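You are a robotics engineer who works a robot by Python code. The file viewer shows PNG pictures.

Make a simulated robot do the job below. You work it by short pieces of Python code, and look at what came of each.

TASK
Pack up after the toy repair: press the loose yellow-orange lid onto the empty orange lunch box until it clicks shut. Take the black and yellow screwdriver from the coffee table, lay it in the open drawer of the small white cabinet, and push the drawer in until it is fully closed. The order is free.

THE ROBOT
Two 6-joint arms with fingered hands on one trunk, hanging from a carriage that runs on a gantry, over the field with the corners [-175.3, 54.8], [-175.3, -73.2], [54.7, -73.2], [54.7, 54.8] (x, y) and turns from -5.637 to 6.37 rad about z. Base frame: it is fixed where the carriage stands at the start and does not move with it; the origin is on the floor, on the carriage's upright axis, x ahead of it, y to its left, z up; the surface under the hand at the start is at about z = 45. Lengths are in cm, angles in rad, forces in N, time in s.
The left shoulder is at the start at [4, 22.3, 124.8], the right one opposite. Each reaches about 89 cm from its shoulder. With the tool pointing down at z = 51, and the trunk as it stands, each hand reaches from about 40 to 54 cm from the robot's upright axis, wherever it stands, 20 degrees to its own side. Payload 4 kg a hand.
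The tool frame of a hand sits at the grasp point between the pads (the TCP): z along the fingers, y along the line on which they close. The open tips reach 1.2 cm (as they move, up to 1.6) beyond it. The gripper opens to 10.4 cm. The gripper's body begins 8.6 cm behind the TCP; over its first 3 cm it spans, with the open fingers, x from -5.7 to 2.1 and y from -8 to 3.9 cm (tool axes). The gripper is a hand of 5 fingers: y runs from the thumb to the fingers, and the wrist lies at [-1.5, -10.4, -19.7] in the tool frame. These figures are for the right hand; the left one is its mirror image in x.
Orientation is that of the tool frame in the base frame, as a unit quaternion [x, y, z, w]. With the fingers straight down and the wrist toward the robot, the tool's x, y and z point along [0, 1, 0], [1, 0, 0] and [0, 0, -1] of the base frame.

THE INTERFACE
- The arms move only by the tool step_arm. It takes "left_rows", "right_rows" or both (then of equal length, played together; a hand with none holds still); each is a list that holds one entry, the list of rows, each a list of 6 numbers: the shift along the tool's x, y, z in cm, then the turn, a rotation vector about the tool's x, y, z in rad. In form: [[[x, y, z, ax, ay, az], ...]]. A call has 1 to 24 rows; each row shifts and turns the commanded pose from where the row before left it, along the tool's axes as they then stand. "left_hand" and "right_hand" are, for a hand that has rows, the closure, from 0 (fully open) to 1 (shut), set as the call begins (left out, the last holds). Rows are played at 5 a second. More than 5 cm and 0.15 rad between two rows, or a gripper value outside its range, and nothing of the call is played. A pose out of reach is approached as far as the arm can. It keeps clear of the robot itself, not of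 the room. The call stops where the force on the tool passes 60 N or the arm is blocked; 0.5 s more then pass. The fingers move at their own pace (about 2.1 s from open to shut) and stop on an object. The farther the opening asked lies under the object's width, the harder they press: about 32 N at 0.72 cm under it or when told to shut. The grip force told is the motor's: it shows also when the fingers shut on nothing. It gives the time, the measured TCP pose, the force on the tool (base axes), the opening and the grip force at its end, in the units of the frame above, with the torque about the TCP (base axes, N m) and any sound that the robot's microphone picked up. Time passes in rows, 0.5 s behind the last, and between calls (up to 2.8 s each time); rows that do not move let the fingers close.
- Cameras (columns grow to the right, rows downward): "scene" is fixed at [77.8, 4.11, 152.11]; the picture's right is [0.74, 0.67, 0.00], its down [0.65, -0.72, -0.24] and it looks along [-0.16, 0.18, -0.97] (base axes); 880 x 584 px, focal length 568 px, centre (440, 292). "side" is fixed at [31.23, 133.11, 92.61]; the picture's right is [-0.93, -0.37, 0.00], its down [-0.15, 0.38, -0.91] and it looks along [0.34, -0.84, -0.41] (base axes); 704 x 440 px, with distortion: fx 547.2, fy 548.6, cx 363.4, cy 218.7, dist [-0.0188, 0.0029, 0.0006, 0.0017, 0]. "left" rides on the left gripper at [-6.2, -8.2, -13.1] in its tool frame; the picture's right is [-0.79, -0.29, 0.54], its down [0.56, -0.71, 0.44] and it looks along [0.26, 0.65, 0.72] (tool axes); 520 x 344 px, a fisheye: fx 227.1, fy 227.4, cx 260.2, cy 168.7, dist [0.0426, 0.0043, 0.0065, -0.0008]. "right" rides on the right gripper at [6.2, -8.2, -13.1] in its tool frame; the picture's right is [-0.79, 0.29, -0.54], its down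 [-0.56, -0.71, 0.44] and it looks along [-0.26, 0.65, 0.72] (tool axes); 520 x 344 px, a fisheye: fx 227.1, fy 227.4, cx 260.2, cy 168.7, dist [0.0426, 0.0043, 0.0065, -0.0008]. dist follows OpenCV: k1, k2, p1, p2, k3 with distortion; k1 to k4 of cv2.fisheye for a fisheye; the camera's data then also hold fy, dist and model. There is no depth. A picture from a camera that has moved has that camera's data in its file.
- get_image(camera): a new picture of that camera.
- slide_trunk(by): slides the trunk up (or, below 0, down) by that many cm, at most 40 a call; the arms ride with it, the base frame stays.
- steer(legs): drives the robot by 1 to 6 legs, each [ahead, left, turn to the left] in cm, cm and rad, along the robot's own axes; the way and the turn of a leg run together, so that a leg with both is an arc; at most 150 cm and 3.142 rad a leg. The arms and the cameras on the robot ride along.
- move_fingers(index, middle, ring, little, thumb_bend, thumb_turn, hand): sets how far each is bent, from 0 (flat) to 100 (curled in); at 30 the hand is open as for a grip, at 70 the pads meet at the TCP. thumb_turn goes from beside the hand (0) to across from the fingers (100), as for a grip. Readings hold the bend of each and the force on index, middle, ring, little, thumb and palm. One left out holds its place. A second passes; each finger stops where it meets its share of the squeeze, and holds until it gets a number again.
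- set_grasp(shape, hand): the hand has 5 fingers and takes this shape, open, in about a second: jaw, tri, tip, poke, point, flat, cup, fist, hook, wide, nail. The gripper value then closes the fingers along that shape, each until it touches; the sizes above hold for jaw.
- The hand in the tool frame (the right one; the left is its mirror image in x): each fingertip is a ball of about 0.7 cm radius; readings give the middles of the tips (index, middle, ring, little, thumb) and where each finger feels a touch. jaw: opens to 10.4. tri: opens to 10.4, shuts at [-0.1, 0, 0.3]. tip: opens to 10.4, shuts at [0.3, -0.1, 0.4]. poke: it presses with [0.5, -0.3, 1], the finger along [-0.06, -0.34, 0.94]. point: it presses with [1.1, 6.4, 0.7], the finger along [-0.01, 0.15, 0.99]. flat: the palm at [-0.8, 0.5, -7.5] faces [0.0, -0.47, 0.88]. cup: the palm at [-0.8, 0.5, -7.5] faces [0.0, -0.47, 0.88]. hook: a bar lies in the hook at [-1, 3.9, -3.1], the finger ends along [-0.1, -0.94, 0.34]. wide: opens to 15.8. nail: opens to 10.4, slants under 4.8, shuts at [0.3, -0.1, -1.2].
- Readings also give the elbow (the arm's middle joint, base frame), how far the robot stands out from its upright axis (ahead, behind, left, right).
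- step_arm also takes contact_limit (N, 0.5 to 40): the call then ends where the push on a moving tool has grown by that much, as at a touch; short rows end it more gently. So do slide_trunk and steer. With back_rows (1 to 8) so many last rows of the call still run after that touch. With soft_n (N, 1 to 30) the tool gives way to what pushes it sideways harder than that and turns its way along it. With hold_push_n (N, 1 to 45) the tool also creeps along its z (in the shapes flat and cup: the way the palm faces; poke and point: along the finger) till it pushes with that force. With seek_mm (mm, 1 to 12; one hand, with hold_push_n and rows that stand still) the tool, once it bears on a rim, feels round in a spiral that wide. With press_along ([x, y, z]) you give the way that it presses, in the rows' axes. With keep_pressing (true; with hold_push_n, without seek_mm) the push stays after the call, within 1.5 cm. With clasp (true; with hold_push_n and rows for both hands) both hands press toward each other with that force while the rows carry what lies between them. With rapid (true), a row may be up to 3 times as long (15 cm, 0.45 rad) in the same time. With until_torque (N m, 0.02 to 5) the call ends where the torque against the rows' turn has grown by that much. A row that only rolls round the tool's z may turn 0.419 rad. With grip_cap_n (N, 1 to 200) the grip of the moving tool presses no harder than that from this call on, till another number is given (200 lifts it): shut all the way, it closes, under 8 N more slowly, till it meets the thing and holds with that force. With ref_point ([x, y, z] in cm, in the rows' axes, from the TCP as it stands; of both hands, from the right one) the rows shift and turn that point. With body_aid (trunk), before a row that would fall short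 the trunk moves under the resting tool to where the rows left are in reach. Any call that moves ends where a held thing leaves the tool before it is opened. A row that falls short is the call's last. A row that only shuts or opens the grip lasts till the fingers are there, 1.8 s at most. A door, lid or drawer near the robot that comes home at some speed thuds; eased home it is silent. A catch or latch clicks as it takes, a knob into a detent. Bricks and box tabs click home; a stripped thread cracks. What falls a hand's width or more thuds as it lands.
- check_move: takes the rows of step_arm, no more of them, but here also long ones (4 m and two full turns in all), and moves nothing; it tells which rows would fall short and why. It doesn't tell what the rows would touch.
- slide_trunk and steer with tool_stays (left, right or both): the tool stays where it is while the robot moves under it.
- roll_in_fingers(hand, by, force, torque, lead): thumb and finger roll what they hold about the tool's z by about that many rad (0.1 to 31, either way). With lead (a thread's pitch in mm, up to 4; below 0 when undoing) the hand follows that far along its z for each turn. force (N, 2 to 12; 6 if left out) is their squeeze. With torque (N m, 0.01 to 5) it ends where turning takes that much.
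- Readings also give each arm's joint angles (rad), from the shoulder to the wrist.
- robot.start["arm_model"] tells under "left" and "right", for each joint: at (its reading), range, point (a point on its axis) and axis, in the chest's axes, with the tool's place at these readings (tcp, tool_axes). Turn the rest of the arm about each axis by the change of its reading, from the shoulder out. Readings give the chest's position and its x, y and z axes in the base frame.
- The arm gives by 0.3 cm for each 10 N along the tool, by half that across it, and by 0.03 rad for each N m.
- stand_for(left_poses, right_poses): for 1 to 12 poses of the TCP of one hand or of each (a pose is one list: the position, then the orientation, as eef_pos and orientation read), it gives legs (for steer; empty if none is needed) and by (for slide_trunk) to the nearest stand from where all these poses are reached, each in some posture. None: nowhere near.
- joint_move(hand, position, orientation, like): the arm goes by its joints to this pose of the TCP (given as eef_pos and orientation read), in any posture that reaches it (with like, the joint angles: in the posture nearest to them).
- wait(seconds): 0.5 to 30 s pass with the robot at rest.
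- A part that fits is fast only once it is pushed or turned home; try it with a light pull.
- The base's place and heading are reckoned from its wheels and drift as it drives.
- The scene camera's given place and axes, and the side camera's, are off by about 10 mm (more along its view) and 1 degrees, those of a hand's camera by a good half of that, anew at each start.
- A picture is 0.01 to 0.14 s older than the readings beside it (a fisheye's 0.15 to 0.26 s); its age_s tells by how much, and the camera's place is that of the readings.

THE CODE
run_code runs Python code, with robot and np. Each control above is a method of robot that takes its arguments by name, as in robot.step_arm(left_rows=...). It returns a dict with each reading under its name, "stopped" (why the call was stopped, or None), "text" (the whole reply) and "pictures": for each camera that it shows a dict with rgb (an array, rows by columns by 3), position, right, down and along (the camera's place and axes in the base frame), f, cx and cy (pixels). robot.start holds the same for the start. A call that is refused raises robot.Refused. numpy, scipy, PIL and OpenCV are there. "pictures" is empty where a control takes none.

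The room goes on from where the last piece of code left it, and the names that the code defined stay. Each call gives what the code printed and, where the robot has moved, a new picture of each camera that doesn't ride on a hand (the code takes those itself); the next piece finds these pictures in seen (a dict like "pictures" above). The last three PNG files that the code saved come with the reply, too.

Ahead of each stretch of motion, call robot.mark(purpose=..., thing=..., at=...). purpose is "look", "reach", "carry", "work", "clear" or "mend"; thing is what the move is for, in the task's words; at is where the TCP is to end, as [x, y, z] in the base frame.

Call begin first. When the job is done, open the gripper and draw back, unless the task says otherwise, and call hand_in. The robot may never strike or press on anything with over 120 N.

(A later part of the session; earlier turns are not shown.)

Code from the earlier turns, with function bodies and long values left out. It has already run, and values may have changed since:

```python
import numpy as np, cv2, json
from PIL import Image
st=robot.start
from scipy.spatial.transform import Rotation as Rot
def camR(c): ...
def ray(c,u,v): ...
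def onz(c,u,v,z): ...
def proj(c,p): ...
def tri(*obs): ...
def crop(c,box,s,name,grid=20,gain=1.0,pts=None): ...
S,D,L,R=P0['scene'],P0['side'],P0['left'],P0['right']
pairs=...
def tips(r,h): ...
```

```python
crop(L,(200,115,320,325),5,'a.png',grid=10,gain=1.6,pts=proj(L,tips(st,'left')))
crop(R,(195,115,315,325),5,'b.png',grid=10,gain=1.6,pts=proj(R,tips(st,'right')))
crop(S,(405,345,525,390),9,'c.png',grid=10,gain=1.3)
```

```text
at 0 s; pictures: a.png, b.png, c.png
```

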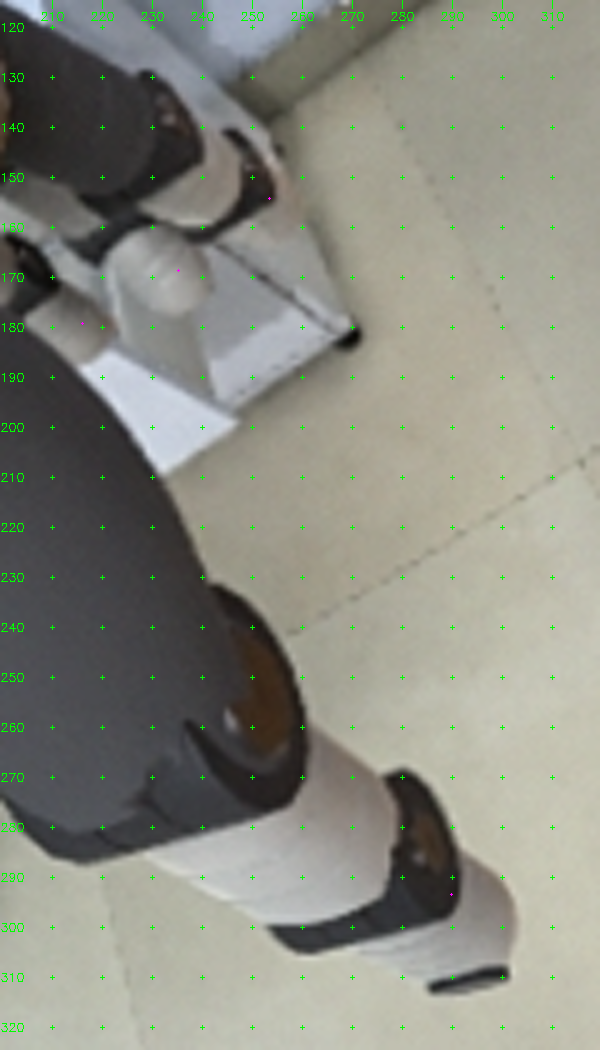

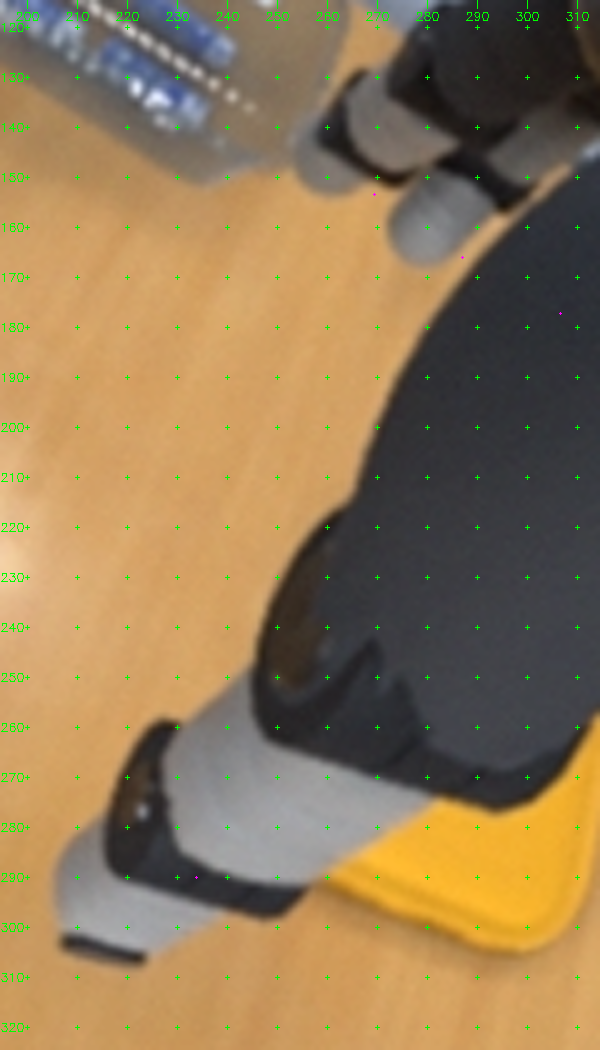

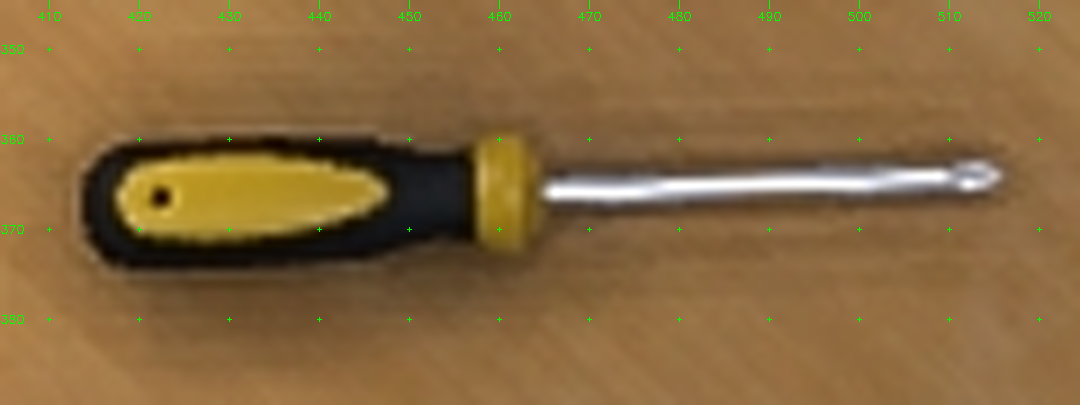

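```python
from scipy.optimize import least_squares
def adj(c,x):
    c2=dict(c); Rm=camR(c); R2=Rm@Rot.from_rotvec(x[3:6]).as_matrix()
    c2['position']=np.array(c['position'])+Rm@x[:3]; c2['right'],c2['down'],c2['along']=R2.T; return c2
def un(pts,x0,y0,s): return np.array(pts,float)/s+[x0-.5,y0-.5]
def rays(c,uv):
    uv=np.atleast_2d(np.array(uv,float)); fy=c.get('fy',c['f']); K=np.array([[c['f'],0,c['cx']],[0,fy,c['cy']],[0,0,1.]]); m=c.get('model')
    if m=='fisheye':
        a=(uv-[c['cx'],c['cy']])/[c['f'],fy]; td=np.hypot(*a.T); th=td.copy(); k=c['dist']
        for _ in range(12): th=td/(1+k[0]*th**2+k[1]*th**4+k[2]*th**6+k[3]*th**8)
        d=np.c_[a/np.maximum(td,1e-9)[:,None]*np.sin(th)[:,None],np.cos(th)]
    else:
        if m=='radial': n=cv2.undistortPoints(uv.reshape(-1,1,2),K,np.array(c['dist'],float)).reshape(-1,2)
        else: n=(uv-[c['cx'],c['cy']])/[c['f'],fy]
        d=np.c_[n,np.ones(len(n))]
    d=d@camR(c).T; return d/np.linalg.norm(d,axis=1)[:,None]
def onzs(c,uv,z):
    d=rays(c,uv); o=np.array(c['position']); return o+d*((z-o[2])/d[:,2])[:,None]
def rr(cx,cy,th,a,b,r,z,n=10,m=8):
    P=[]
    for k,(sx,sy) in enumerate([(1,1),(-1,1),(-1,-1),(1,-1)]):
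        for t in np.linspace(0,np.pi/2,n): P.append([sx*(a/2-r)+r*np.cos(t+k*np.pi/2),sy*(b/2-r)+r*np.sin(t+k*np.pi/2)])
    P=np.array(P); Q=[]
    for k in range(4):
        Q+=list(P[k*n:(k+1)*n]); p,q=P[(k+1)*n-1],P[((k+1)*n)%(4*n)]
        Q+=[p+(q-p)*t for t in np.linspace(0,1,m+2)[1:-1]]
    Q=np.array(Q); c,s=np.cos(th),np.sin(th)
    return np.c_[cx+c*Q[:,0]-s*Q[:,1],cy+s*Q[:,0]+c*Q[:,1],np.full(len(Q),z)]
def pdist(poly,uv):
    A=poly;B=np.roll(poly,-1,0);E=B-A
    W=uv[:,None]-A[None];t=np.clip((W*E).sum(2)/np.maximum((E*E).sum(1),1e-12),0,1);Dv=W-t[...,None]*E
    d=np.linalg.norm(Dv,axis=2);i=d.argmin(1);j=np.arange(len(uv))
    return d[j,i]*np.sign(E[i,0]*W[j,i,1]-E[i,1]*W[j,i,0])
rim={'S':un([(100,320),(115,260),(150,215),(210,183),(330,145),(450,105),(530,80),(580,75),(640,90),(690,130),(715,175),(740,260),(775,350),(800,420),(785,550),(730,597),(600,645),(470,682),(380,710),(330,715),(260,705),(200,660),(165,560),(130,460),(105,380)],320,195,8),
'D':un([(437,400),(480,372),(560,337),(640,306),(700,300),(760,308),(850,335),(930,360),(990,382),(1008,405),(980,428),(900,462),(820,497),(770,506),(700,500),(620,472),(540,447),(470,422)],390,130,7),
'L':un([(95,300),(115,240),(170,192),(320,155),(450,122),(560,100),(630,115),(690,165),(725,250),(770,370),(805,480),(795,555),(750,605),(680,632),(520,660),(400,682),(290,697),(220,688),(165,650),(135,590),(118,480),(103,380)],355,95,8),
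'R':un([(40,460),(80,482),(105,520),(150,625),(200,725),(235,800),(244,850),(232,912),(205,950),(180,968)],0,90,4)}
lidp={'S':un([(82,470),(100,395),(180,312),(280,208),(370,115),(790,460),(750,520),(650,630),(550,735),(480,803),(400,825),(330,802),(230,700),(130,590),(92,535),(420,86),(470,84),(540,100),(640,190),(740,292),(785,360)],265,420,7),
'L':un([(608,165),(640,128),(700,88),(745,63),(790,58),(840,70),(900,94),(960,121),(980,150),(960,184),(900,222),(850,258),(800,267),(750,258),(690,230),(630,200)],310,0,6),
'D':un([(80,150),(110,115),(150,80),(190,73),(300,82),(400,92),(455,105),(474,125),(445,160),(410,192),(360,199),(240,189),(130,176)],390,130,7)}
tr,tl=tips(st,'right'),tips(st,'left')
known=[('S',tr[0],(393.5,383.5),1),('S',tr[3],(356.5,415),1),('S',tl[0],(428.5,90),1),('S',tl[3],(457,52.5),1),('S',tl[4],(379.5,38.7),1),
('D',tr[4],(467.3,90.3),1),('D',tr[1],(417.5,88.3),1.5),('D',tl[4],(589.5,100),1),('D',tl[3],(511.3,88.5),1.2),
('L',tl[0],(253,156.5),1.5),('L',tl[1],(234.5,170.5),1.5),('L',tl[2],(215.5,181),1.5),('L',tl[4],(290.5,299),2.5),
('R',tr[0],(260.7,146.3),1.5),('R',tr[1],(279.3,160.7),1.5),('R',tr[4],(217.5,293),2.5)]
feat={k:{'S':a,'D':b} for k,(a,b) in pairs.items() if k not in('plier tip A','side wall front -y')}
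feat['hole']={'S':(422.3,366.3),'D':(408.3,172),'L':(379.3,68.8),'R':(155.3,190.3)}
feat['tip']={'S':(515.7,364),'D':(342.8,188),'L':(320,79),'R':(136.6,104.3)}
feat['label']={'D':(331.5,143.3),'L':(338.8,23.5),'R':(243,109)}
feat['caster']={'S':(634,312),'L':(269,181.7),'R':(68,104.5)}
feat['front bottom -y']['L']=(247,199)
C0={'S':S,'D':D,'L':L,'R':R}; fk=list(feat)
x0=np.r_[np.zeros(24),[46,22,-.56,13.5,15,3,51],[69,-15,0,14,15.5,3,46],np.concatenate([tri(*[(C0[c],*uv) for c,uv in feat[k].items()])[0] for k in fk])]
def res(x):
    C={k:adj(C0[k],x[6*i:6*i+6]) for i,k in enumerate('SDLR')}; r=[]
    for i,k in enumerate('SDLR'):
        s=1 if k in 'SD' else .6; r+=list(x[6*i:6*i+3]/s)+list(x[6*i+3:6*i+6]/(s*.0175))
    for c,p,uv,s in known: r+=list((proj(C[c],p)[0]-uv)/s)
    for c,uv in rim.items(): r+=list(pdist(proj(C[c],rr(*x[24:31])),uv)/.7)
    for c,uv in lidp.items(): r+=list(pdist(proj(C[c],rr(*x[31:38])),uv)/.7)
    for j,k in enumerate(fk):
        for c,uv in feat[k].items(): r+=list((proj(C[c],x[38+3*j:41+3*j])[0]-uv)/.8)
    return np.array(r)
sol=least_squares(res,x0,loss='soft_l1');x=sol.x
np.set_printoptions(precision=3)
print(x[:24].reshape(4,6));print('box',x[24:31],np.degrees(x[26]));print('lid',x[31:38],np.degrees(x[33]))
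for j,k in enumerate(fk): print(k,x[38+3*j:41+3*j])
r=res(x);print(np.sqrt((r**2).mean()),np.round(r[24:56],1))
CAL={k:x[6*i:6*i+6].copy() for i,k in enumerate(['scene','side','left','right'])}
BOX=x[24:31].copy();LID=x[31:38].copy();F={k:x[38+3*j:41+3*j].copy() for j,k in enumerate(fk)}
cov=np.linalg.inv(sol.jac.T@sol.jac);print(np.sqrt(np.diag(cov))[24:38])
```

```text
[[ 0.171 -0.521  1.112 -0.002  0.003 -0.026]
 [-0.063  0.158 -0.293 -0.001  0.005  0.005]
 [-0.076 -0.286  0.407 -0.005  0.005  0.005]
 [ 0.752  0.475  0.897 -0.001  0.002 -0.002]]
box [45.816 22.121 -0.482 13.66  14.893  3.493 50.631] -27.591313659808925
lid [ 69.491 -14.308  -0.007  14.17   15.509   3.736  45.777] -0.38167289911429125
top front -y [91.886 63.162 44.797]
top front +y [91.749 97.716 44.668]
top back -y [125.779  63.335  44.769]
front outer -y [72.551 66.001 42.727]
front inner -y [73.706 66.225 42.877]
front outer +y [72.598 95.062 42.728]
front inner +y [73.816 94.996 42.653]
front bottom -y [72.511 66.078 28.465]
plier pivot [87.056 73.393 30.68 ]
stub tip [92.701 83.146 30.65 ]
hole [67.634 11.856 47.578]
tip [79.691 24.198 46.111]
label [90.196  7.444 51.143]
caster [94.609 65.374  0.496]
0.502060631184349 [-1.7  0.1  0.2 -0.3  0.2  0.   0.   0.4  0.1  0.3 -0.8  0.2  1.3 -0.9  0.4  0.1 -0.3 -0.3  0.  -0.2  0.1  0.2 -0.4  0.5  0.3  0.1 -0.2  0.4 -0.
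 -0.3  0.3 -1.3]
[0.106 0.097 0.008 0.08  0.08  0.119 0.141 0.175 0.198 0.013 0.12  0.128 0.198 0.238]
at 0 s; pictures: none, as the robot has not moved
```

```python
Sc,Dc=adj(S,CAL['scene']),adj(D,CAL['side'])
vb=onz(Sc,84,190,45);print('vase',vb)
for z in range(45,90,5): print(z,proj(Sc,[vb[0],vb[1],z]))
print('toy',onz(Dc,510,175,45),onz(Dc,570,192,45),tri((Sc,220,370),(Dc,533,153)))
print('table',[onz(Sc,u,v,45) for u,v in[(150,5),(380,197),(612,425),(500,580),(243,582),(0,300),(40,80)]])
crop(S,(0,0,260,330),3,'a.png',gain=1.5)
AM=st['arm_model']
def fk_arm(h,q):
    m=AM[h];Rm=np.eye(3);t=np.zeros(3);pts=[];axs=[]
    for i in range(7):
        p=Rm@np.array(m['point'][i])+t;a=Rm@np.array(m['axis'][i]);pts.append(p);axs.append(a)
        if i==2: continue
        Q=Rot.from_rotvec(a/np.linalg.norm(a)*(q[i]-m['at'][i])).as_matrix();Rm=Q@Rm;t=Q@(t-p)+p
    return Rm@np.array(m['tcp'])+t,Rm@np.array(m['tool_axes']).T,np.array(pts),np.array(axs)
def ik(h,p,Rm,q0,it=60):
    q=np.array(q0,float);rg=np.array(AM[h]['range'])
    for _ in range(it):
        t,Q,pts,ax=fk_arm(h,q);e=np.r_[p-t,20*Rot.from_matrix(Rm@Q.T).as_rotvec()]
        if np.linalg.norm(e)<.01:break
        J=np.r_[np.cross(ax,t-pts).T,20*ax.T];dq=J.T@np.linalg.solve(J@J.T+1.0*np.eye(6),e)
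        dq*=min(1,.3/np.abs(dq).max());q=np.clip(q+dq,rg[:,0],rg[:,1])
    return q,np.linalg.norm(e)
def Rz(a): return Rot.from_rotvec([0,0,a]).as_matrix()
R0=np.array([[0,1,0],[1,0,0],[0,0,-1.]]).T
def down(deg): return Rz(np.radians(deg))@R0
def ikw(h,p,Rm,stand,q0):
    c=np.array([stand[0],stand[1],stand[3]]);Z=Rz(stand[2])
    return ik(h,Z.T@(np.array(p)-c),Z.T@Rm,q0)
qR0=st['right_joint angles'];qL0=st['left_joint angles']
def track(h,poses,stand,q0,n=8):
    q=q0;out=[];worst=0
    for (p0,r0),(p1,r1) in zip(poses[:-1],poses[1:]):
        rv=Rot.from_matrix(r1@r0.T).as_rotvec()
        for t in np.linspace(0,1,n+1)[1:]:
            q,e=ikw(h,np.array(p0)*(1-t)+np.array(p1)*t,Rot.from_rotvec(rv*t).as_matrix()@r0,stand,q);worst=max(worst,e)
        out.append(q)
    return np.array(out),worst
for stand in [(20,10,0,124.7),(25,10,0,118),(20,15,0,112),(25,20,0,112),(15,20,0,105),(25,25,-.3,115)]:
    a,e1=ikw('right',[69.5,-14.3,45],down(0),stand,qR0);b,e2=ikw('right',[45.8,22.1,50],down(-27.6),stand,a)
    print(stand,a,round(e1,2),b,round(e2,2))
```

```text
vase [-6.22  -9.286 45.   ]
45 [[ 84.016 190.002]]
50 [[ 68.411 179.161]]
55 [[ 51.351 167.31 ]]
60 [[ 32.623 154.301]]
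65 [[ 11.971 139.954]]
70 [[-10.919 124.053]]
75 [[-36.43 106.33]]
80 [[-65.042  86.455]]
85 [[-97.355  64.008]]
toy [44.961 -2.297 45.   ] [30.178  4.455 45.   ] (array([ 41.179, -13.929,  47.708]), [0.38, 0.38])
table [array([-30.706,  27.823,  45.   ]), array([37.662, 30.614, 45.   ]), array([99.862, 28.19 , 45.   ]), array([102.329,  -5.094,  45.   ]), array([ 70.679, -35.432,  45.   ]), array([  0.316, -34.331,  45.   ]), array([-32.824,  -0.12 ,  45.   ])]
(20, 10, 0, 124.7) [ 0.521  0.044  0.     0.188  1.505 -0.044 -1.497] 3.33 [ 2.967 -0.401  0.     0.035  1.885  1.935  3.002] 134.82
(25, 10, 0, 118) [ 0.054  0.193  0.     0.891  2.862  0.265 -3.002] 10.49 [-0.596 -0.401  0.     1.466  1.388  0.482 -1.918] 27.54
(20, 15, 0, 112) [ 0.089  0.311  0.     1.106  2.862  0.501 -3.002] 14.8 [-0.651 -0.401  0.     1.754  1.892  0.455 -2.494] 23.43
(25, 20, 0, 112) [-0.06   0.452  0.     1.243  2.862  0.481 -3.002] 18.49 [-0.799 -0.401  0.     1.838  2.075  0.374 -2.544] 16.5
(15, 20, 0, 105) [ 0.165  0.441  0.     1.262  2.862  0.72  -3.002] 19.69 [-0.636 -0.401  0.     1.987  2.233  0.571 -2.93 ] 21.07
(25, 25, -0.3, 115) [ 1.801  0.184  0.     0.035  2.689 -2.007 -3.002] 117.82 [-0.693 -0.401  0.     1.335 -2.005 -0.254  1.522] 12.05
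at 0 s; pictures: a.png
```

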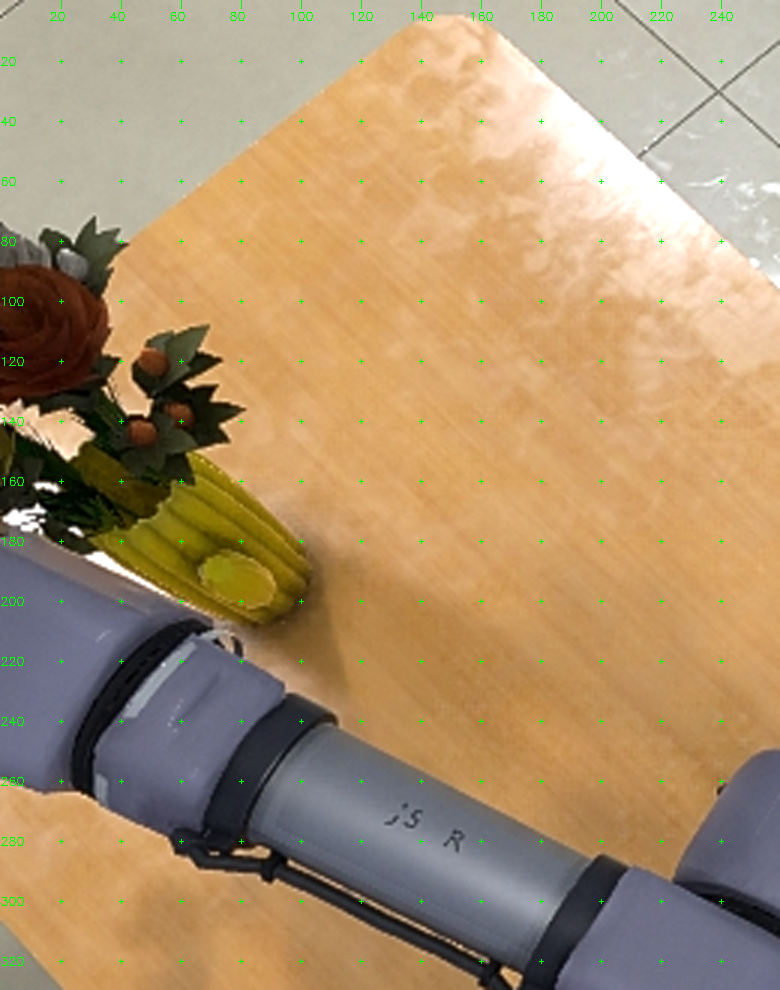

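```python
def ortho(c,xr,yr,z,s,name,gain=1.3,step=5,polys=()):
    # picture: up = +x, left = +y
    xs=np.arange(xr[1],xr[0],-1/s);ys=np.arange(yr[1],yr[0],-1/s)
    X,Y=np.meshgrid(xs,ys,indexing='ij');uv=proj(c,np.c_[X.ravel(),Y.ravel(),np.full(X.size,z)]).reshape(*X.shape,2).astype(np.float32)
    im=cv2.remap(np.clip(c['rgb']*float(gain),0,255).astype(np.uint8),uv[...,0],uv[...,1],cv2.INTER_CUBIC)
    for xx in range(int(np.ceil(xr[0]/step))*step,int(xr[1])+1,step):
        cv2.putText(im,str(xx),(0,int((xr[1]-xx)*s)+4),0,.45,(0,255,0),1)
        for yy in range(int(np.ceil(yr[0]/step))*step,int(yr[1])+1,step):
            cv2.drawMarker(im,(int((yr[1]-yy)*s),int((xr[1]-xx)*s)),(0,255,0),0,5,1)
    for yy in range(int(np.ceil(yr[0]/step))*step,int(yr[1])+1,step): cv2.putText(im,str(yy),(int((yr[1]-yy)*s)-8,14),0,.45,(0,255,0),1)
    for P in polys:
        for p in P: cv2.circle(im,(int(round((yr[1]-p[1])*s)),int(round((xr[1]-p[0])*s))),1,(255,0,255),-1)
    if name: Image.fromarray(im).save(name)
    return im
ortho(Sc,(68,102),(62,100),30.3,24,'a.png',1.6)
ortho(Dc,(68,106),(62,100),30.3,20,'b.png',1.6)
print('grey',onz(Sc,670,87,0),onz(Sc,682,95,0),onz(Sc,670,87,5),onz(Sc,700,112,0))
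for z in(20,40,60,80): print(z,onz(Sc,725,0,z))
crop(L,(20,90,280,344),4,'c.png',gain=1.6)
print(onz(Sc,414,367,46.3),onz(Sc,464,365.7,46.3),onz(Sc,430,360,46.3),onz(Sc,430,374,46.3))
```

```text
grey [ 58.869 127.526   0.   ] [ 63.177 127.877   0.   ] [ 59.482 123.466   5.   ] [ 70.602 127.052   0.   ]
20 [ 55.555 143.254  20.   ]
40 [ 58.887 122.141  40.   ]
60 [ 62.219 101.029  60.   ]
80 [65.551 79.916 80.   ]
[66.464 10.799 46.3  ] [72.976 17.322 46.3  ] [67.706 13.761 46.3  ] [69.486 11.903 46.3  ]
at 0 s; pictures: a.png, b.png, c.png
```

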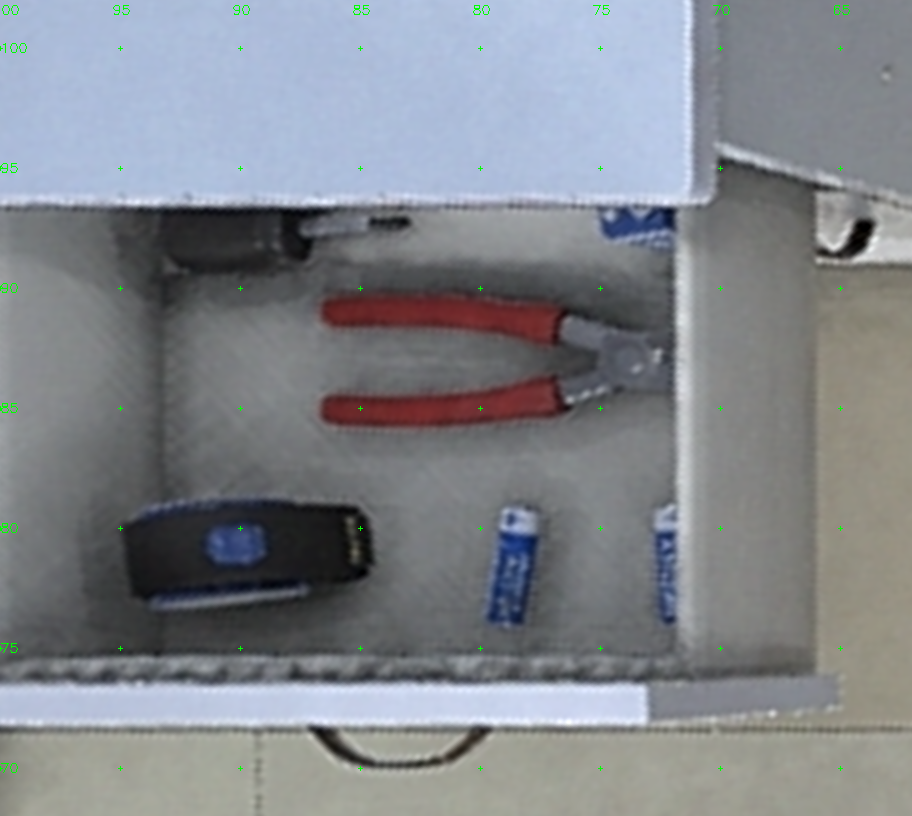

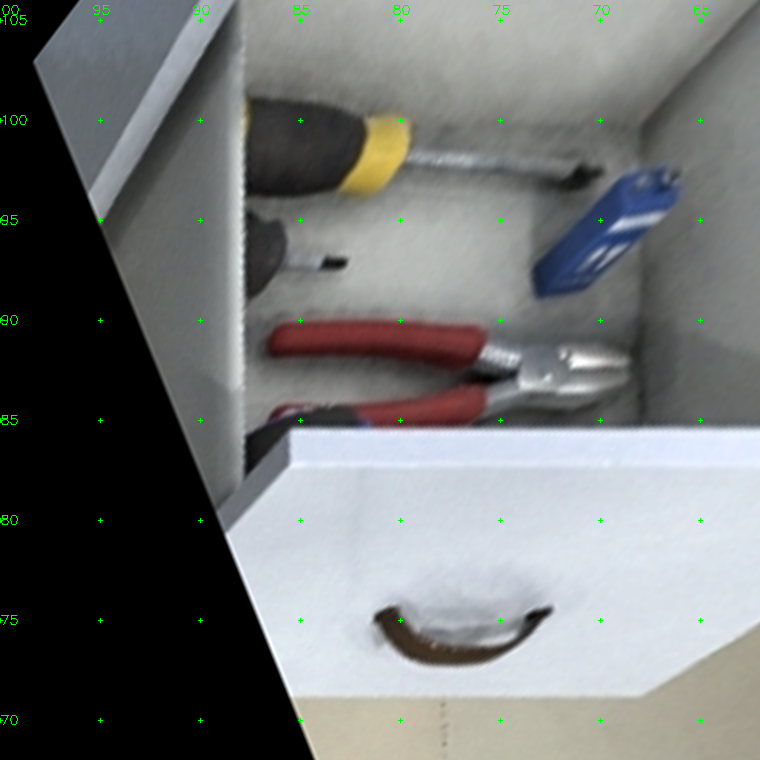

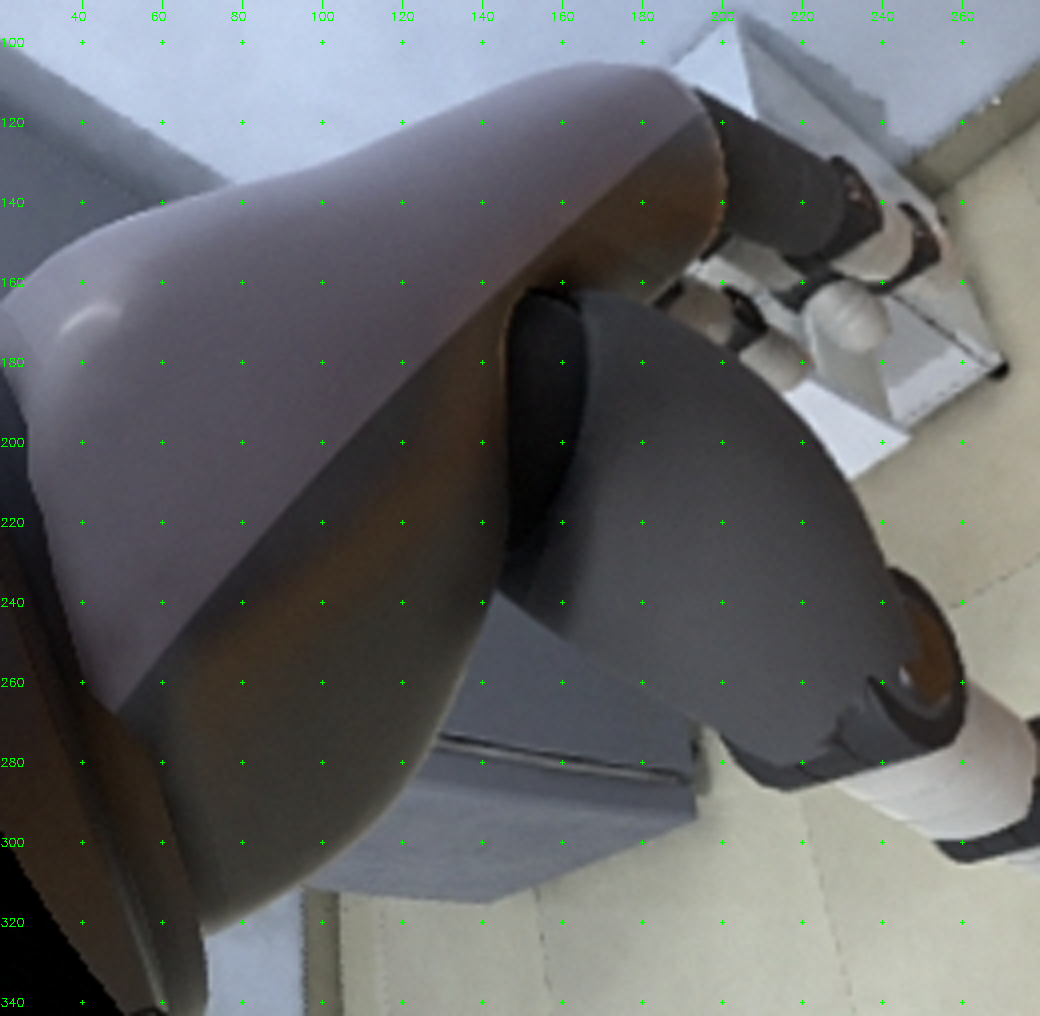

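```python
def pose(az,pitch=0,roll=0):
    # pitch>0: fingers point ahead (along az); roll about the heading axis
    return Rz(np.radians(az))@Rot.from_rotvec([0,-np.radians(pitch),0]).as_matrix()@Rot.from_rotvec([np.radians(roll),0,0]).as_matrix()@R0
qN=np.array([0.2,0.2,0,1.0,0,-.5,0])
rg=np.array(AM['right']['range'])
def margin(q):
    m=np.minimum(q-rg[:,0],rg[:,1]-q);m[2]=9;m[3]-=.35;return min(m.min(),abs(q[5])-.1)
TP=[([69.5,-14.3,45],pose(0)),([69.5,-14.3,56],pose(0)),([58,4,56],pose(-14)),([45.8,22.1,56],pose(-27.6)),([45.8,22.1,50],pose(-27.6)),([69.5,14,46],pose(-45)),([69.5,14,58],pose(-45))]
out=[]
for X in(15,20,25,30):
  for Y in(25,30,35,40):
    for H in(0,.2,.4,.6):
      for Z in(104,108,112):
        ms=[];q=qN
        for p,Rm in TP:
            q,e=ikw('right',p,Rm,(X,Y,H,Z),q); ms.append(margin(q) if e<.1 else -1)
            if ms[-1]<0:break
        out.append((min(ms),X,Y,H,Z))
out.sort(reverse=True)
for o in out[:12]:print(np.round(o,2))
for p,Rm in TP: print(ikw('right',p,Rm,out[0][1:],qN))
```

```text
[  0.04  15.    40.     0.4  108.  ]
[  0.04  20.    40.     0.4  112.  ]
[ -0.  30.  35.   0. 108.]
[ -0.   15.   35.    0.6 108. ]
[ -0.   25.   25.    0.4 108. ]
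[ -0.01  30.    30.     0.   108.  ]
[ -0.01  30.    35.     0.2  108.  ]
[ -0.01  15.    25.     0.4  104.  ]
[ -0.01  20.    25.     0.2  104.  ]
[ -0.02  15.    30.     0.6  104.  ]
[ -0.02  30.    25.     0.2  108.  ]
[ -0.02  30.    30.     0.4  108.  ]
(array([-0.115,  0.826,  0.   ,  0.834,  1.407, -0.392, -0.516]), np.float64(0.004299568055057607))
(array([-0.656,  1.153,  0.   ,  1.353,  0.943, -0.217,  0.479]), np.float64(0.006357539465382493))
(array([-0.854,  0.84 ,  0.   ,  1.952, -0.172, -0.779,  1.495]), np.float64(0.002524031010665493))
(array([-0.729, -0.313,  0.   ,  2.124, -0.753, -0.927,  0.936]), np.float64(0.002569376468369536))
(array([-0.691, -0.224,  0.   ,  1.899, -0.815, -0.827,  1.152]), np.float64(0.0006336601851015085))
(array([-0.05 ,  0.196,  0.   ,  1.31 , -0.467, -1.066,  1.408]), np.float64(0.0062468690815584696))
(array([-0.099,  0.274,  0.   ,  1.751, -0.337, -1.432,  1.254]), np.float64(0.0016258460562264627))
at 0 s; pictures: none, as the robot has not moved
```

```python
def margin(q):
    m=np.minimum(q-rg[:,0],rg[:,1]-q);m[2]=9;m[3]=min(q[3]-.45,rg[3,1]-q[3]);return min(m.min(),-q[5]-.1)
out=[]
for X in(14,18,22,26,30):
  for Y in(24,28,32,36,40):
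    for H in(0,.2,.4,.6,.8):
      for Z in(104,108,112,115):
        ms=[];q=qN
        for p,Rm in TP:
            q,e=ikw('right',p,Rm,(X,Y,H,Z),q,); ms.append(margin(q) if e<.1 else -1)
            if ms[-1]<0.03:break
        out.append((min(ms),X,Y,H,Z))
out.sort(reverse=True)
for o in out[:14]:print(np.round(o,2))
for p,Rm in TP: print(ikw('right',p,Rm,out[0][1:],qN))
print(ikw('right',[66,-14.3,72],pose(0),(0,0,0,124.7),qN))
```

```text
[  0.11  14.    40.     0.4  108.  ]
[  0.1  18.   40.    0.4 112. ]
[  0.03  14.    36.     0.4  112.  ]
[  0.03  14.    32.     0.6  108.  ]
[  0.03  18.    36.     0.4  115.  ]
[  0.02  30.    24.     0.4  115.  ]
[  0.02  22.    36.     0.4  112.  ]
[  0.01  30.    28.     0.4  112.  ]
[  0.01  26.    36.     0.4  108.  ]
[  0.  22.  24.   0. 108.]
[  0.   30.   40.    0.4 112. ]
[  0.   26.   40.    0.4 108. ]
[  0.   30.   40.    0.2 115. ]
[  0.  14.  28.   0. 112.]
(array([-0.047,  0.818,  0.   ,  0.765,  1.428, -0.419, -0.583]), np.float64(0.006755960768133458))
(array([-0.588,  1.136,  0.   ,  1.329,  1.026, -0.266,  0.363]), np.float64(0.0023929991397826675))
(array([-0.819,  0.836,  0.   ,  1.939, -0.139, -0.785,  1.457]), np.float64(0.0012326087651813502))
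(array([-0.699, -0.29 ,  0.   ,  2.117, -0.738, -0.956,  0.935]), np.float64(0.0015239686240142655))
(array([-0.664, -0.209,  0.   ,  1.893, -0.796, -0.848,  1.142]), np.float64(0.0004654962827606361))
(array([-0.02 ,  0.2  ,  0.   ,  1.276, -0.463, -1.059,  1.403]), np.float64(0.005927074352090012))
(array([-0.07 ,  0.278,  0.   ,  1.721, -0.331, -1.427,  1.249]), np.float64(0.001476588121915605))
(array([ 0.573, -0.223,  0.   ,  0.846, -0.313, -0.796,  0.206]), np.float64(0.008671526440359994))
at 0 s; pictures: none, as the robot has not moved
```

```python
def quat(Rm): return Rot.from_matrix(Rm).as_quat().tolist()
def brief(r,h='right'):
    print('stopped',r['stopped'],'| t',r.get('clock'))
    for k in('eef_pos','orientation','wrist_force','torque','grip_width','grasp_force','finger forces','fingertips','bend','joint angles'): print(' ',k,r.get(h+'_'+k))
    print('  base',r.get('robot x, y, heading'),'chest',r.get('chest position'))
    for k in r:
        if k not in st and k!='text': print('  ',k,r[k])
q,e=ikw('right',[69,-14.3,73],pose(0),(0,0,0,124.7),qN);print(q,e)
robot.mark(purpose='reach',thing='yellow-orange lid',at=[69.5,-14.3,45])
r=robot.set_grasp(shape='wide',hand='right');brief(r)
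r=robot.joint_move(hand='right',position=[69,-14.3,73],orientation=quat(pose(0)),like=q.tolist());brief(r)
print(r['text'])
```

```text
[ 0.709 -0.207  0.     0.64  -0.313 -0.729  0.25 ] 0.0010193969609722444
stopped None | t 0.9
  eef_pos [62.11, 4.52, 66.97]
  orientation [0.707, 0.707, -0.001, 0.0]
  wrist_force [0.9, 0.5, -0.6]
  torque [-0.02, -0.01, -0.02]
  grip_width 15.41
  grasp_force 0.0
  finger forces [0.1, 0.1, 0.1, 0.1, 0.1, 0.0]
  fingertips [[1.33, 8.48, -1.58], [-1.06, 8.27, -1.24], [-3.36, 8.33, -1.72], [-5.99, 7.46, -3.43], [-0.04, -8.49, -1.42]]
  bend [12.0, 16.0, 12.0, 1.0, 0.0, 96.0]
  joint angles [0.716, -0.319, 0.0, 0.461, 2.567, 0.614, -2.632]
  base [-0.23, -0.2, -0.005] chest [-0.06, -0.03, 124.72]
stopped None | t 4.9
  eef_pos [68.92, -14.22, 73.04]
  orientation [0.706, 0.708, 0.0, 0.0]
  wrist_force [-0.4, -0.1, -0.3]
  torque [-0.01, -0.01, -0.01]
  grip_width 15.77
  grasp_force 0.1
  finger forces [0.1, 0.1, 0.0, 0.0, 0.0, 0.0]
  fingertips [[1.39, 8.55, -1.7], [-1.04, 8.63, -1.67], [-3.39, 8.55, -2.01], [-6.03, 7.84, -4.06], [-0.08, -8.45, -1.49]]
  bend [12.0, 14.0, 10.0, 0.0, 0.0, 96.0]
  joint angles [0.709, -0.206, 0.0, 0.637, -0.311, -0.724, 0.25]
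  base [-0.23, -0.2, -0.005] chest [-0.07, -0.03, 124.77]
clock: 4.9
left_eef_pos: [35.68, 42.32, 74.47]
left_orientation: [0.708, 0.707, -0.001, -0.001]
left_wrist_force: [0.6, -0.1, 0.4]
left_torque: [-0.02, 0.03, 0.04]
left_grip_width: 10.36
left_grasp_force: 0.0
left_shape: jaw
left_bend: [30.0, 30.0, 30.0, 30.0, 30.0, 98.0]
left_finger forces: [0.1, 0.1, 0.0, 0.0, 0.0, 0.0]
left_fingertips: [[-1.17, 5.83, 0.25], [1.03, 5.86, 0.37], [3.13, 5.87, 0.0], [5.44, 5.46, -1.81], [-0.02, -5.94, 0.21]]
left_joint angles: [-0.504, 0.702, 0.0, 1.998, 0.379, -0.794, 0.386]
left_elbow: [-6.07, 44.47, 100.29]
right_eef_pos: [68.92, -14.22, 73.04]
right_orientation: [0.706, 0.708, 0.0, 0.0]
right_wrist_force: [-0.4, -0.1, -0.3]
right_torque: [-0.01, -0.01, -0.01]
right_grip_width: 15.77
right_grasp_force: 0.1
right_shape: wide
right_bend: [12.0, 14.0, 10.0, 0.0, 0.0, 96.0]
right_finger forces: [0.1, 0.1, 0.0, 0.0, 0.0, 0.0]
right_fingertips: [[1.39, 8.55, -1.7], [-1.04, 8.63, -1.67], [-3.39, 8.55, -2.01], [-6.03, 7.84, -4.06], [-0.08, -8.45, -1.49]]
right_joint angles: [0.709, -0.206, 0.0, 0.637, -0.311, -0.724, 0.25]
right_elbow: [28.25, -15.44, 101.27]
trunk travel left (down, up): [-42.1, 37.9]
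robot x, y, heading: [-0.23, -0.2, -0.005]
stands out: [78.9, 12.8, 52.1, 28.9]
chest position: [-0.07, -0.03, 124.77]
chest axes: [[1.0, 0.0, -0.0001], [0.0, 1.0, 0.0], [0.0001, 0.0, 1.0]]
at 5 s; pictures: scene, side
```

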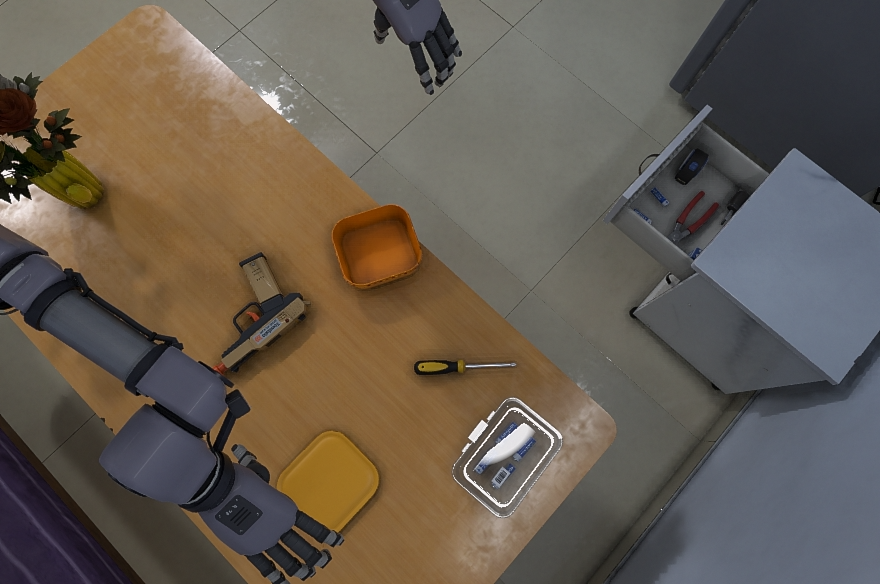

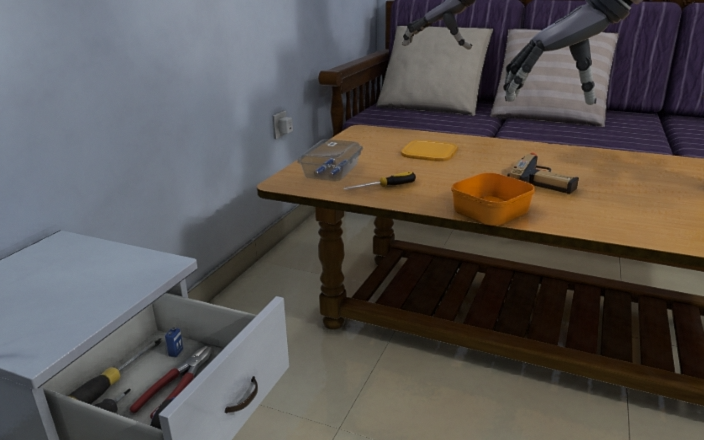

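```python
r1=r; P1=dict(seen)
g=robot.get_image(camera='right'); print(g.keys())
P1['right']=g['pictures']['right']
R1=adj(P1['right'],CAL['right'])
crop(R1,(0,0,520,344),2,'a.png',gain=1.3,pts=np.r_[proj(R1,rr(*LID)),proj(R1,rr(*BOX)),proj(R1,tips(r1,'right')),proj(R1,[F['hole'],F['tip']])])
S1=adj(P1['scene'],CAL['scene']);D1=adj(P1['side'],CAL['side'])
crop(S1,(215,430,365,584),6,'b.png',grid=10,gain=1.4,pts=proj(S1,tips(r1,'right')))
crop(D1,(390,5,490,60),9,'c.png',grid=10,gain=1.4,pts=proj(D1,tips(r1,'right')))
```

```text
dict_keys(['stopped', 'text', 'taken', 'pictures'])
at 5 s; pictures: a.png, b.png, c.png
```

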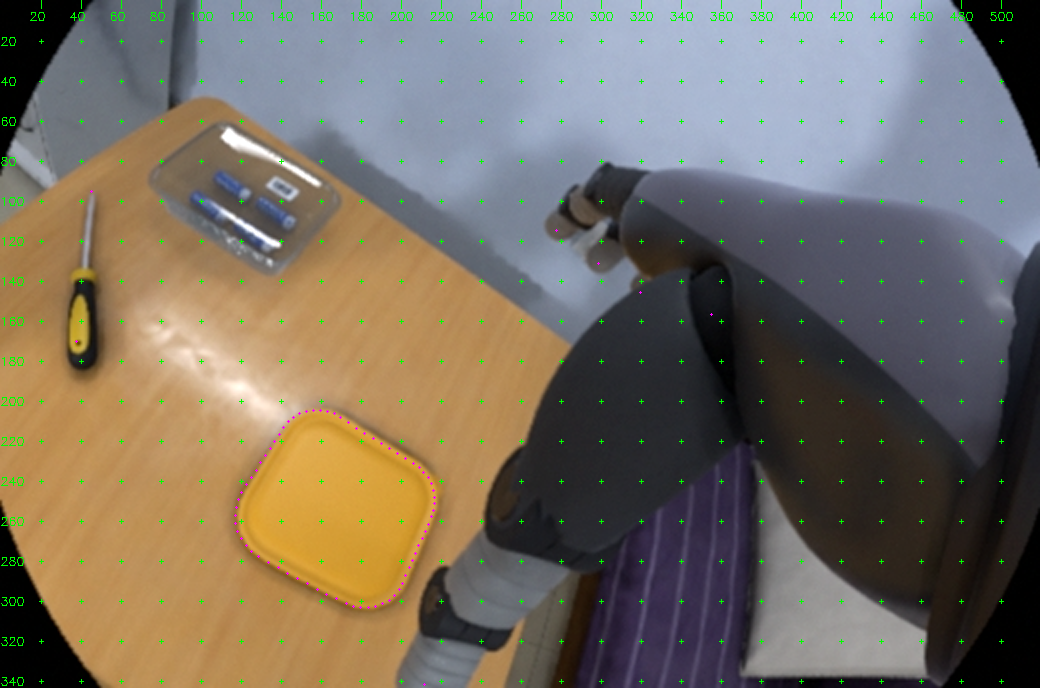

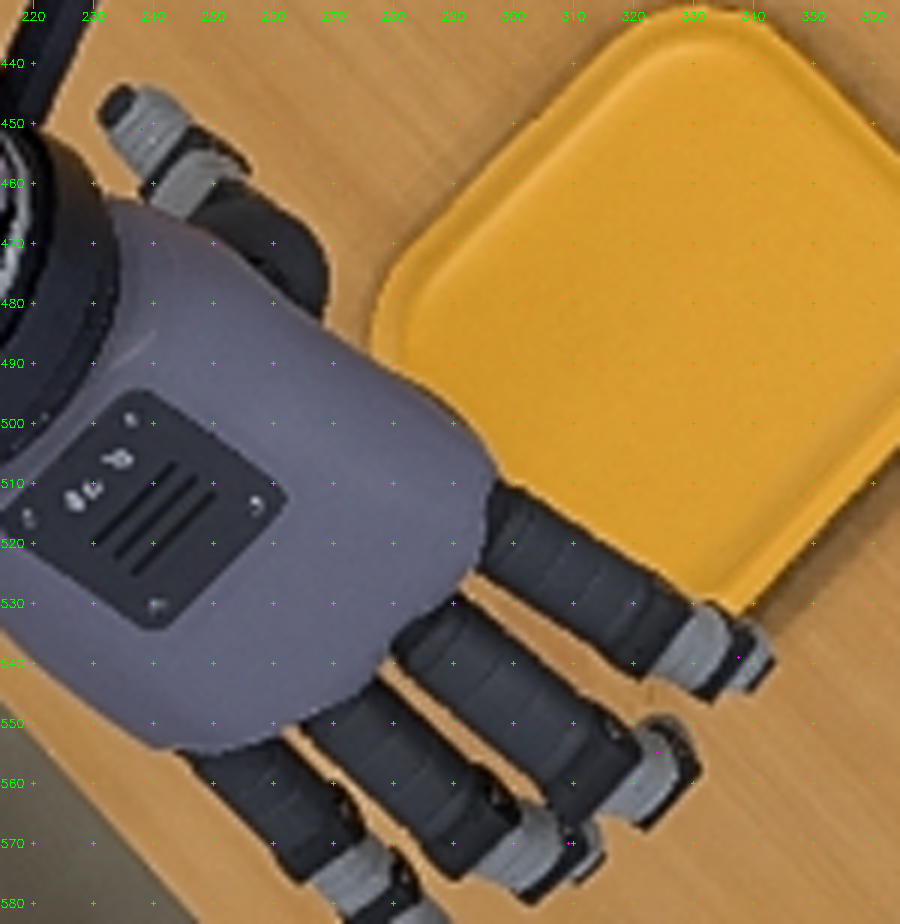

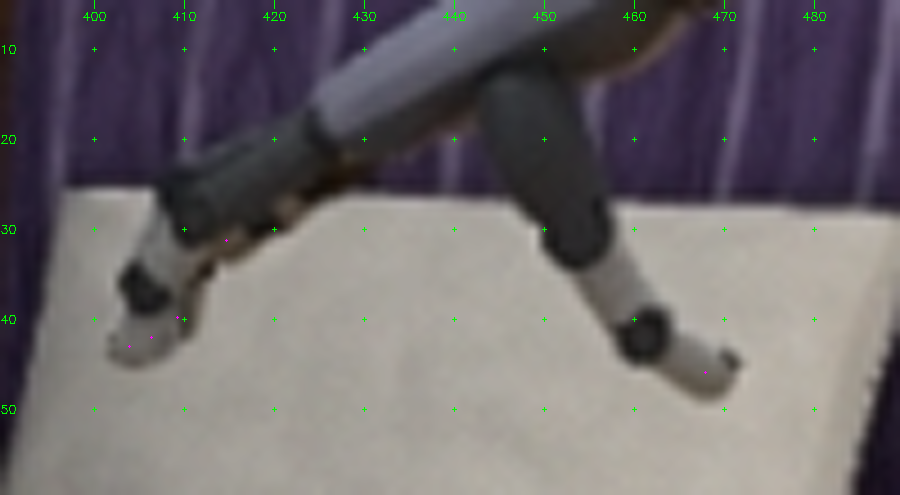

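```python
def tool_on_x(c,r,h,uv,xt):
    Rm=Rot.from_quat(r[h+'_orientation']).as_matrix();p=np.array(r[h+'_eef_pos'])
    o,d=ray(c,*uv);o=Rm.T@(o-p);d=Rm.T@d;return o+d*(xt-o[0])/d[0]
for nm,uv,xt in[('thumb MCP',(453.4,30.6),0),('thumb IP',(461.2,41.7),0),('thumb tip',(468,46),0),('idx MCP',(425.5,19),1),('idx PIP',(410,26.7),1.3),('idx DIP',(405.4,36.5),1.4),('idx tip',(404,43),1.4)]:
    print('wide',nm,tool_on_x(D1,r1,'right',uv,xt))
for nm,uv,xt in[('thumb MCP',(581.7,64.5),0),('thumb IP',(587,86.2),0),('thumb tip',(589.5,100),0)]:
    print('jaw L',nm,tool_on_x(Dc,st,'left',uv,xt))
for nm,uv,xt in[('thumb MCP',(460.8,67.5),0),('thumb IP',(465,81.5),0),('thumb tip',(467.3,90.3),0),('idx PIP',(423.5,71.5),1.1),('idx DIP',(420.5,82),1.1)]:
    print('jaw R',nm,tool_on_x(Dc,st,'right',uv,xt))
crop(Dc,(405,30,480,100),12,'a.png',grid=10,gain=1.6,pts=proj(Dc,tips(st,'right')))
crop(R1,(105,190,235,320),7,'b.png',grid=10,gain=1.2)
crop(Dc,(395,132,465,168),14,'c.png',grid=10,gain=1.2,pts=np.r_[proj(Dc,rr(*LID)),proj(Dc,rr(*LID[:6],44.9))])
```

```text
wide thumb MCP [ 0.    -4.381 -5.15 ]
wide thumb IP [ 0.    -6.621 -2.467]
wide thumb tip [ 0.    -8.481 -1.468]
wide idx MCP [ 1.     2.961 -7.882]
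wide idx PIP [ 1.3    7.021 -5.872]
wide idx DIP [ 1.4    8.186 -3.359]
wide idx tip [ 1.4    8.527 -1.677]
jaw L thumb MCP [ 0.    -3.978 -5.029]
jaw L thumb IP [ 0.    -5.209 -1.856]
jaw L thumb tip [ 0.    -5.881  0.205]
jaw R thumb MCP [ 0.    -4.089 -4.979]
jaw R thumb IP [ 0.    -5.295 -1.854]
jaw R thumb tip [ 0.    -5.982  0.136]
jaw R idx PIP [ 1.1    4.486 -3.746]
jaw R idx DIP [ 1.1    5.12  -1.256]
at 5 s; pictures: a.png, b.png, c.png
```

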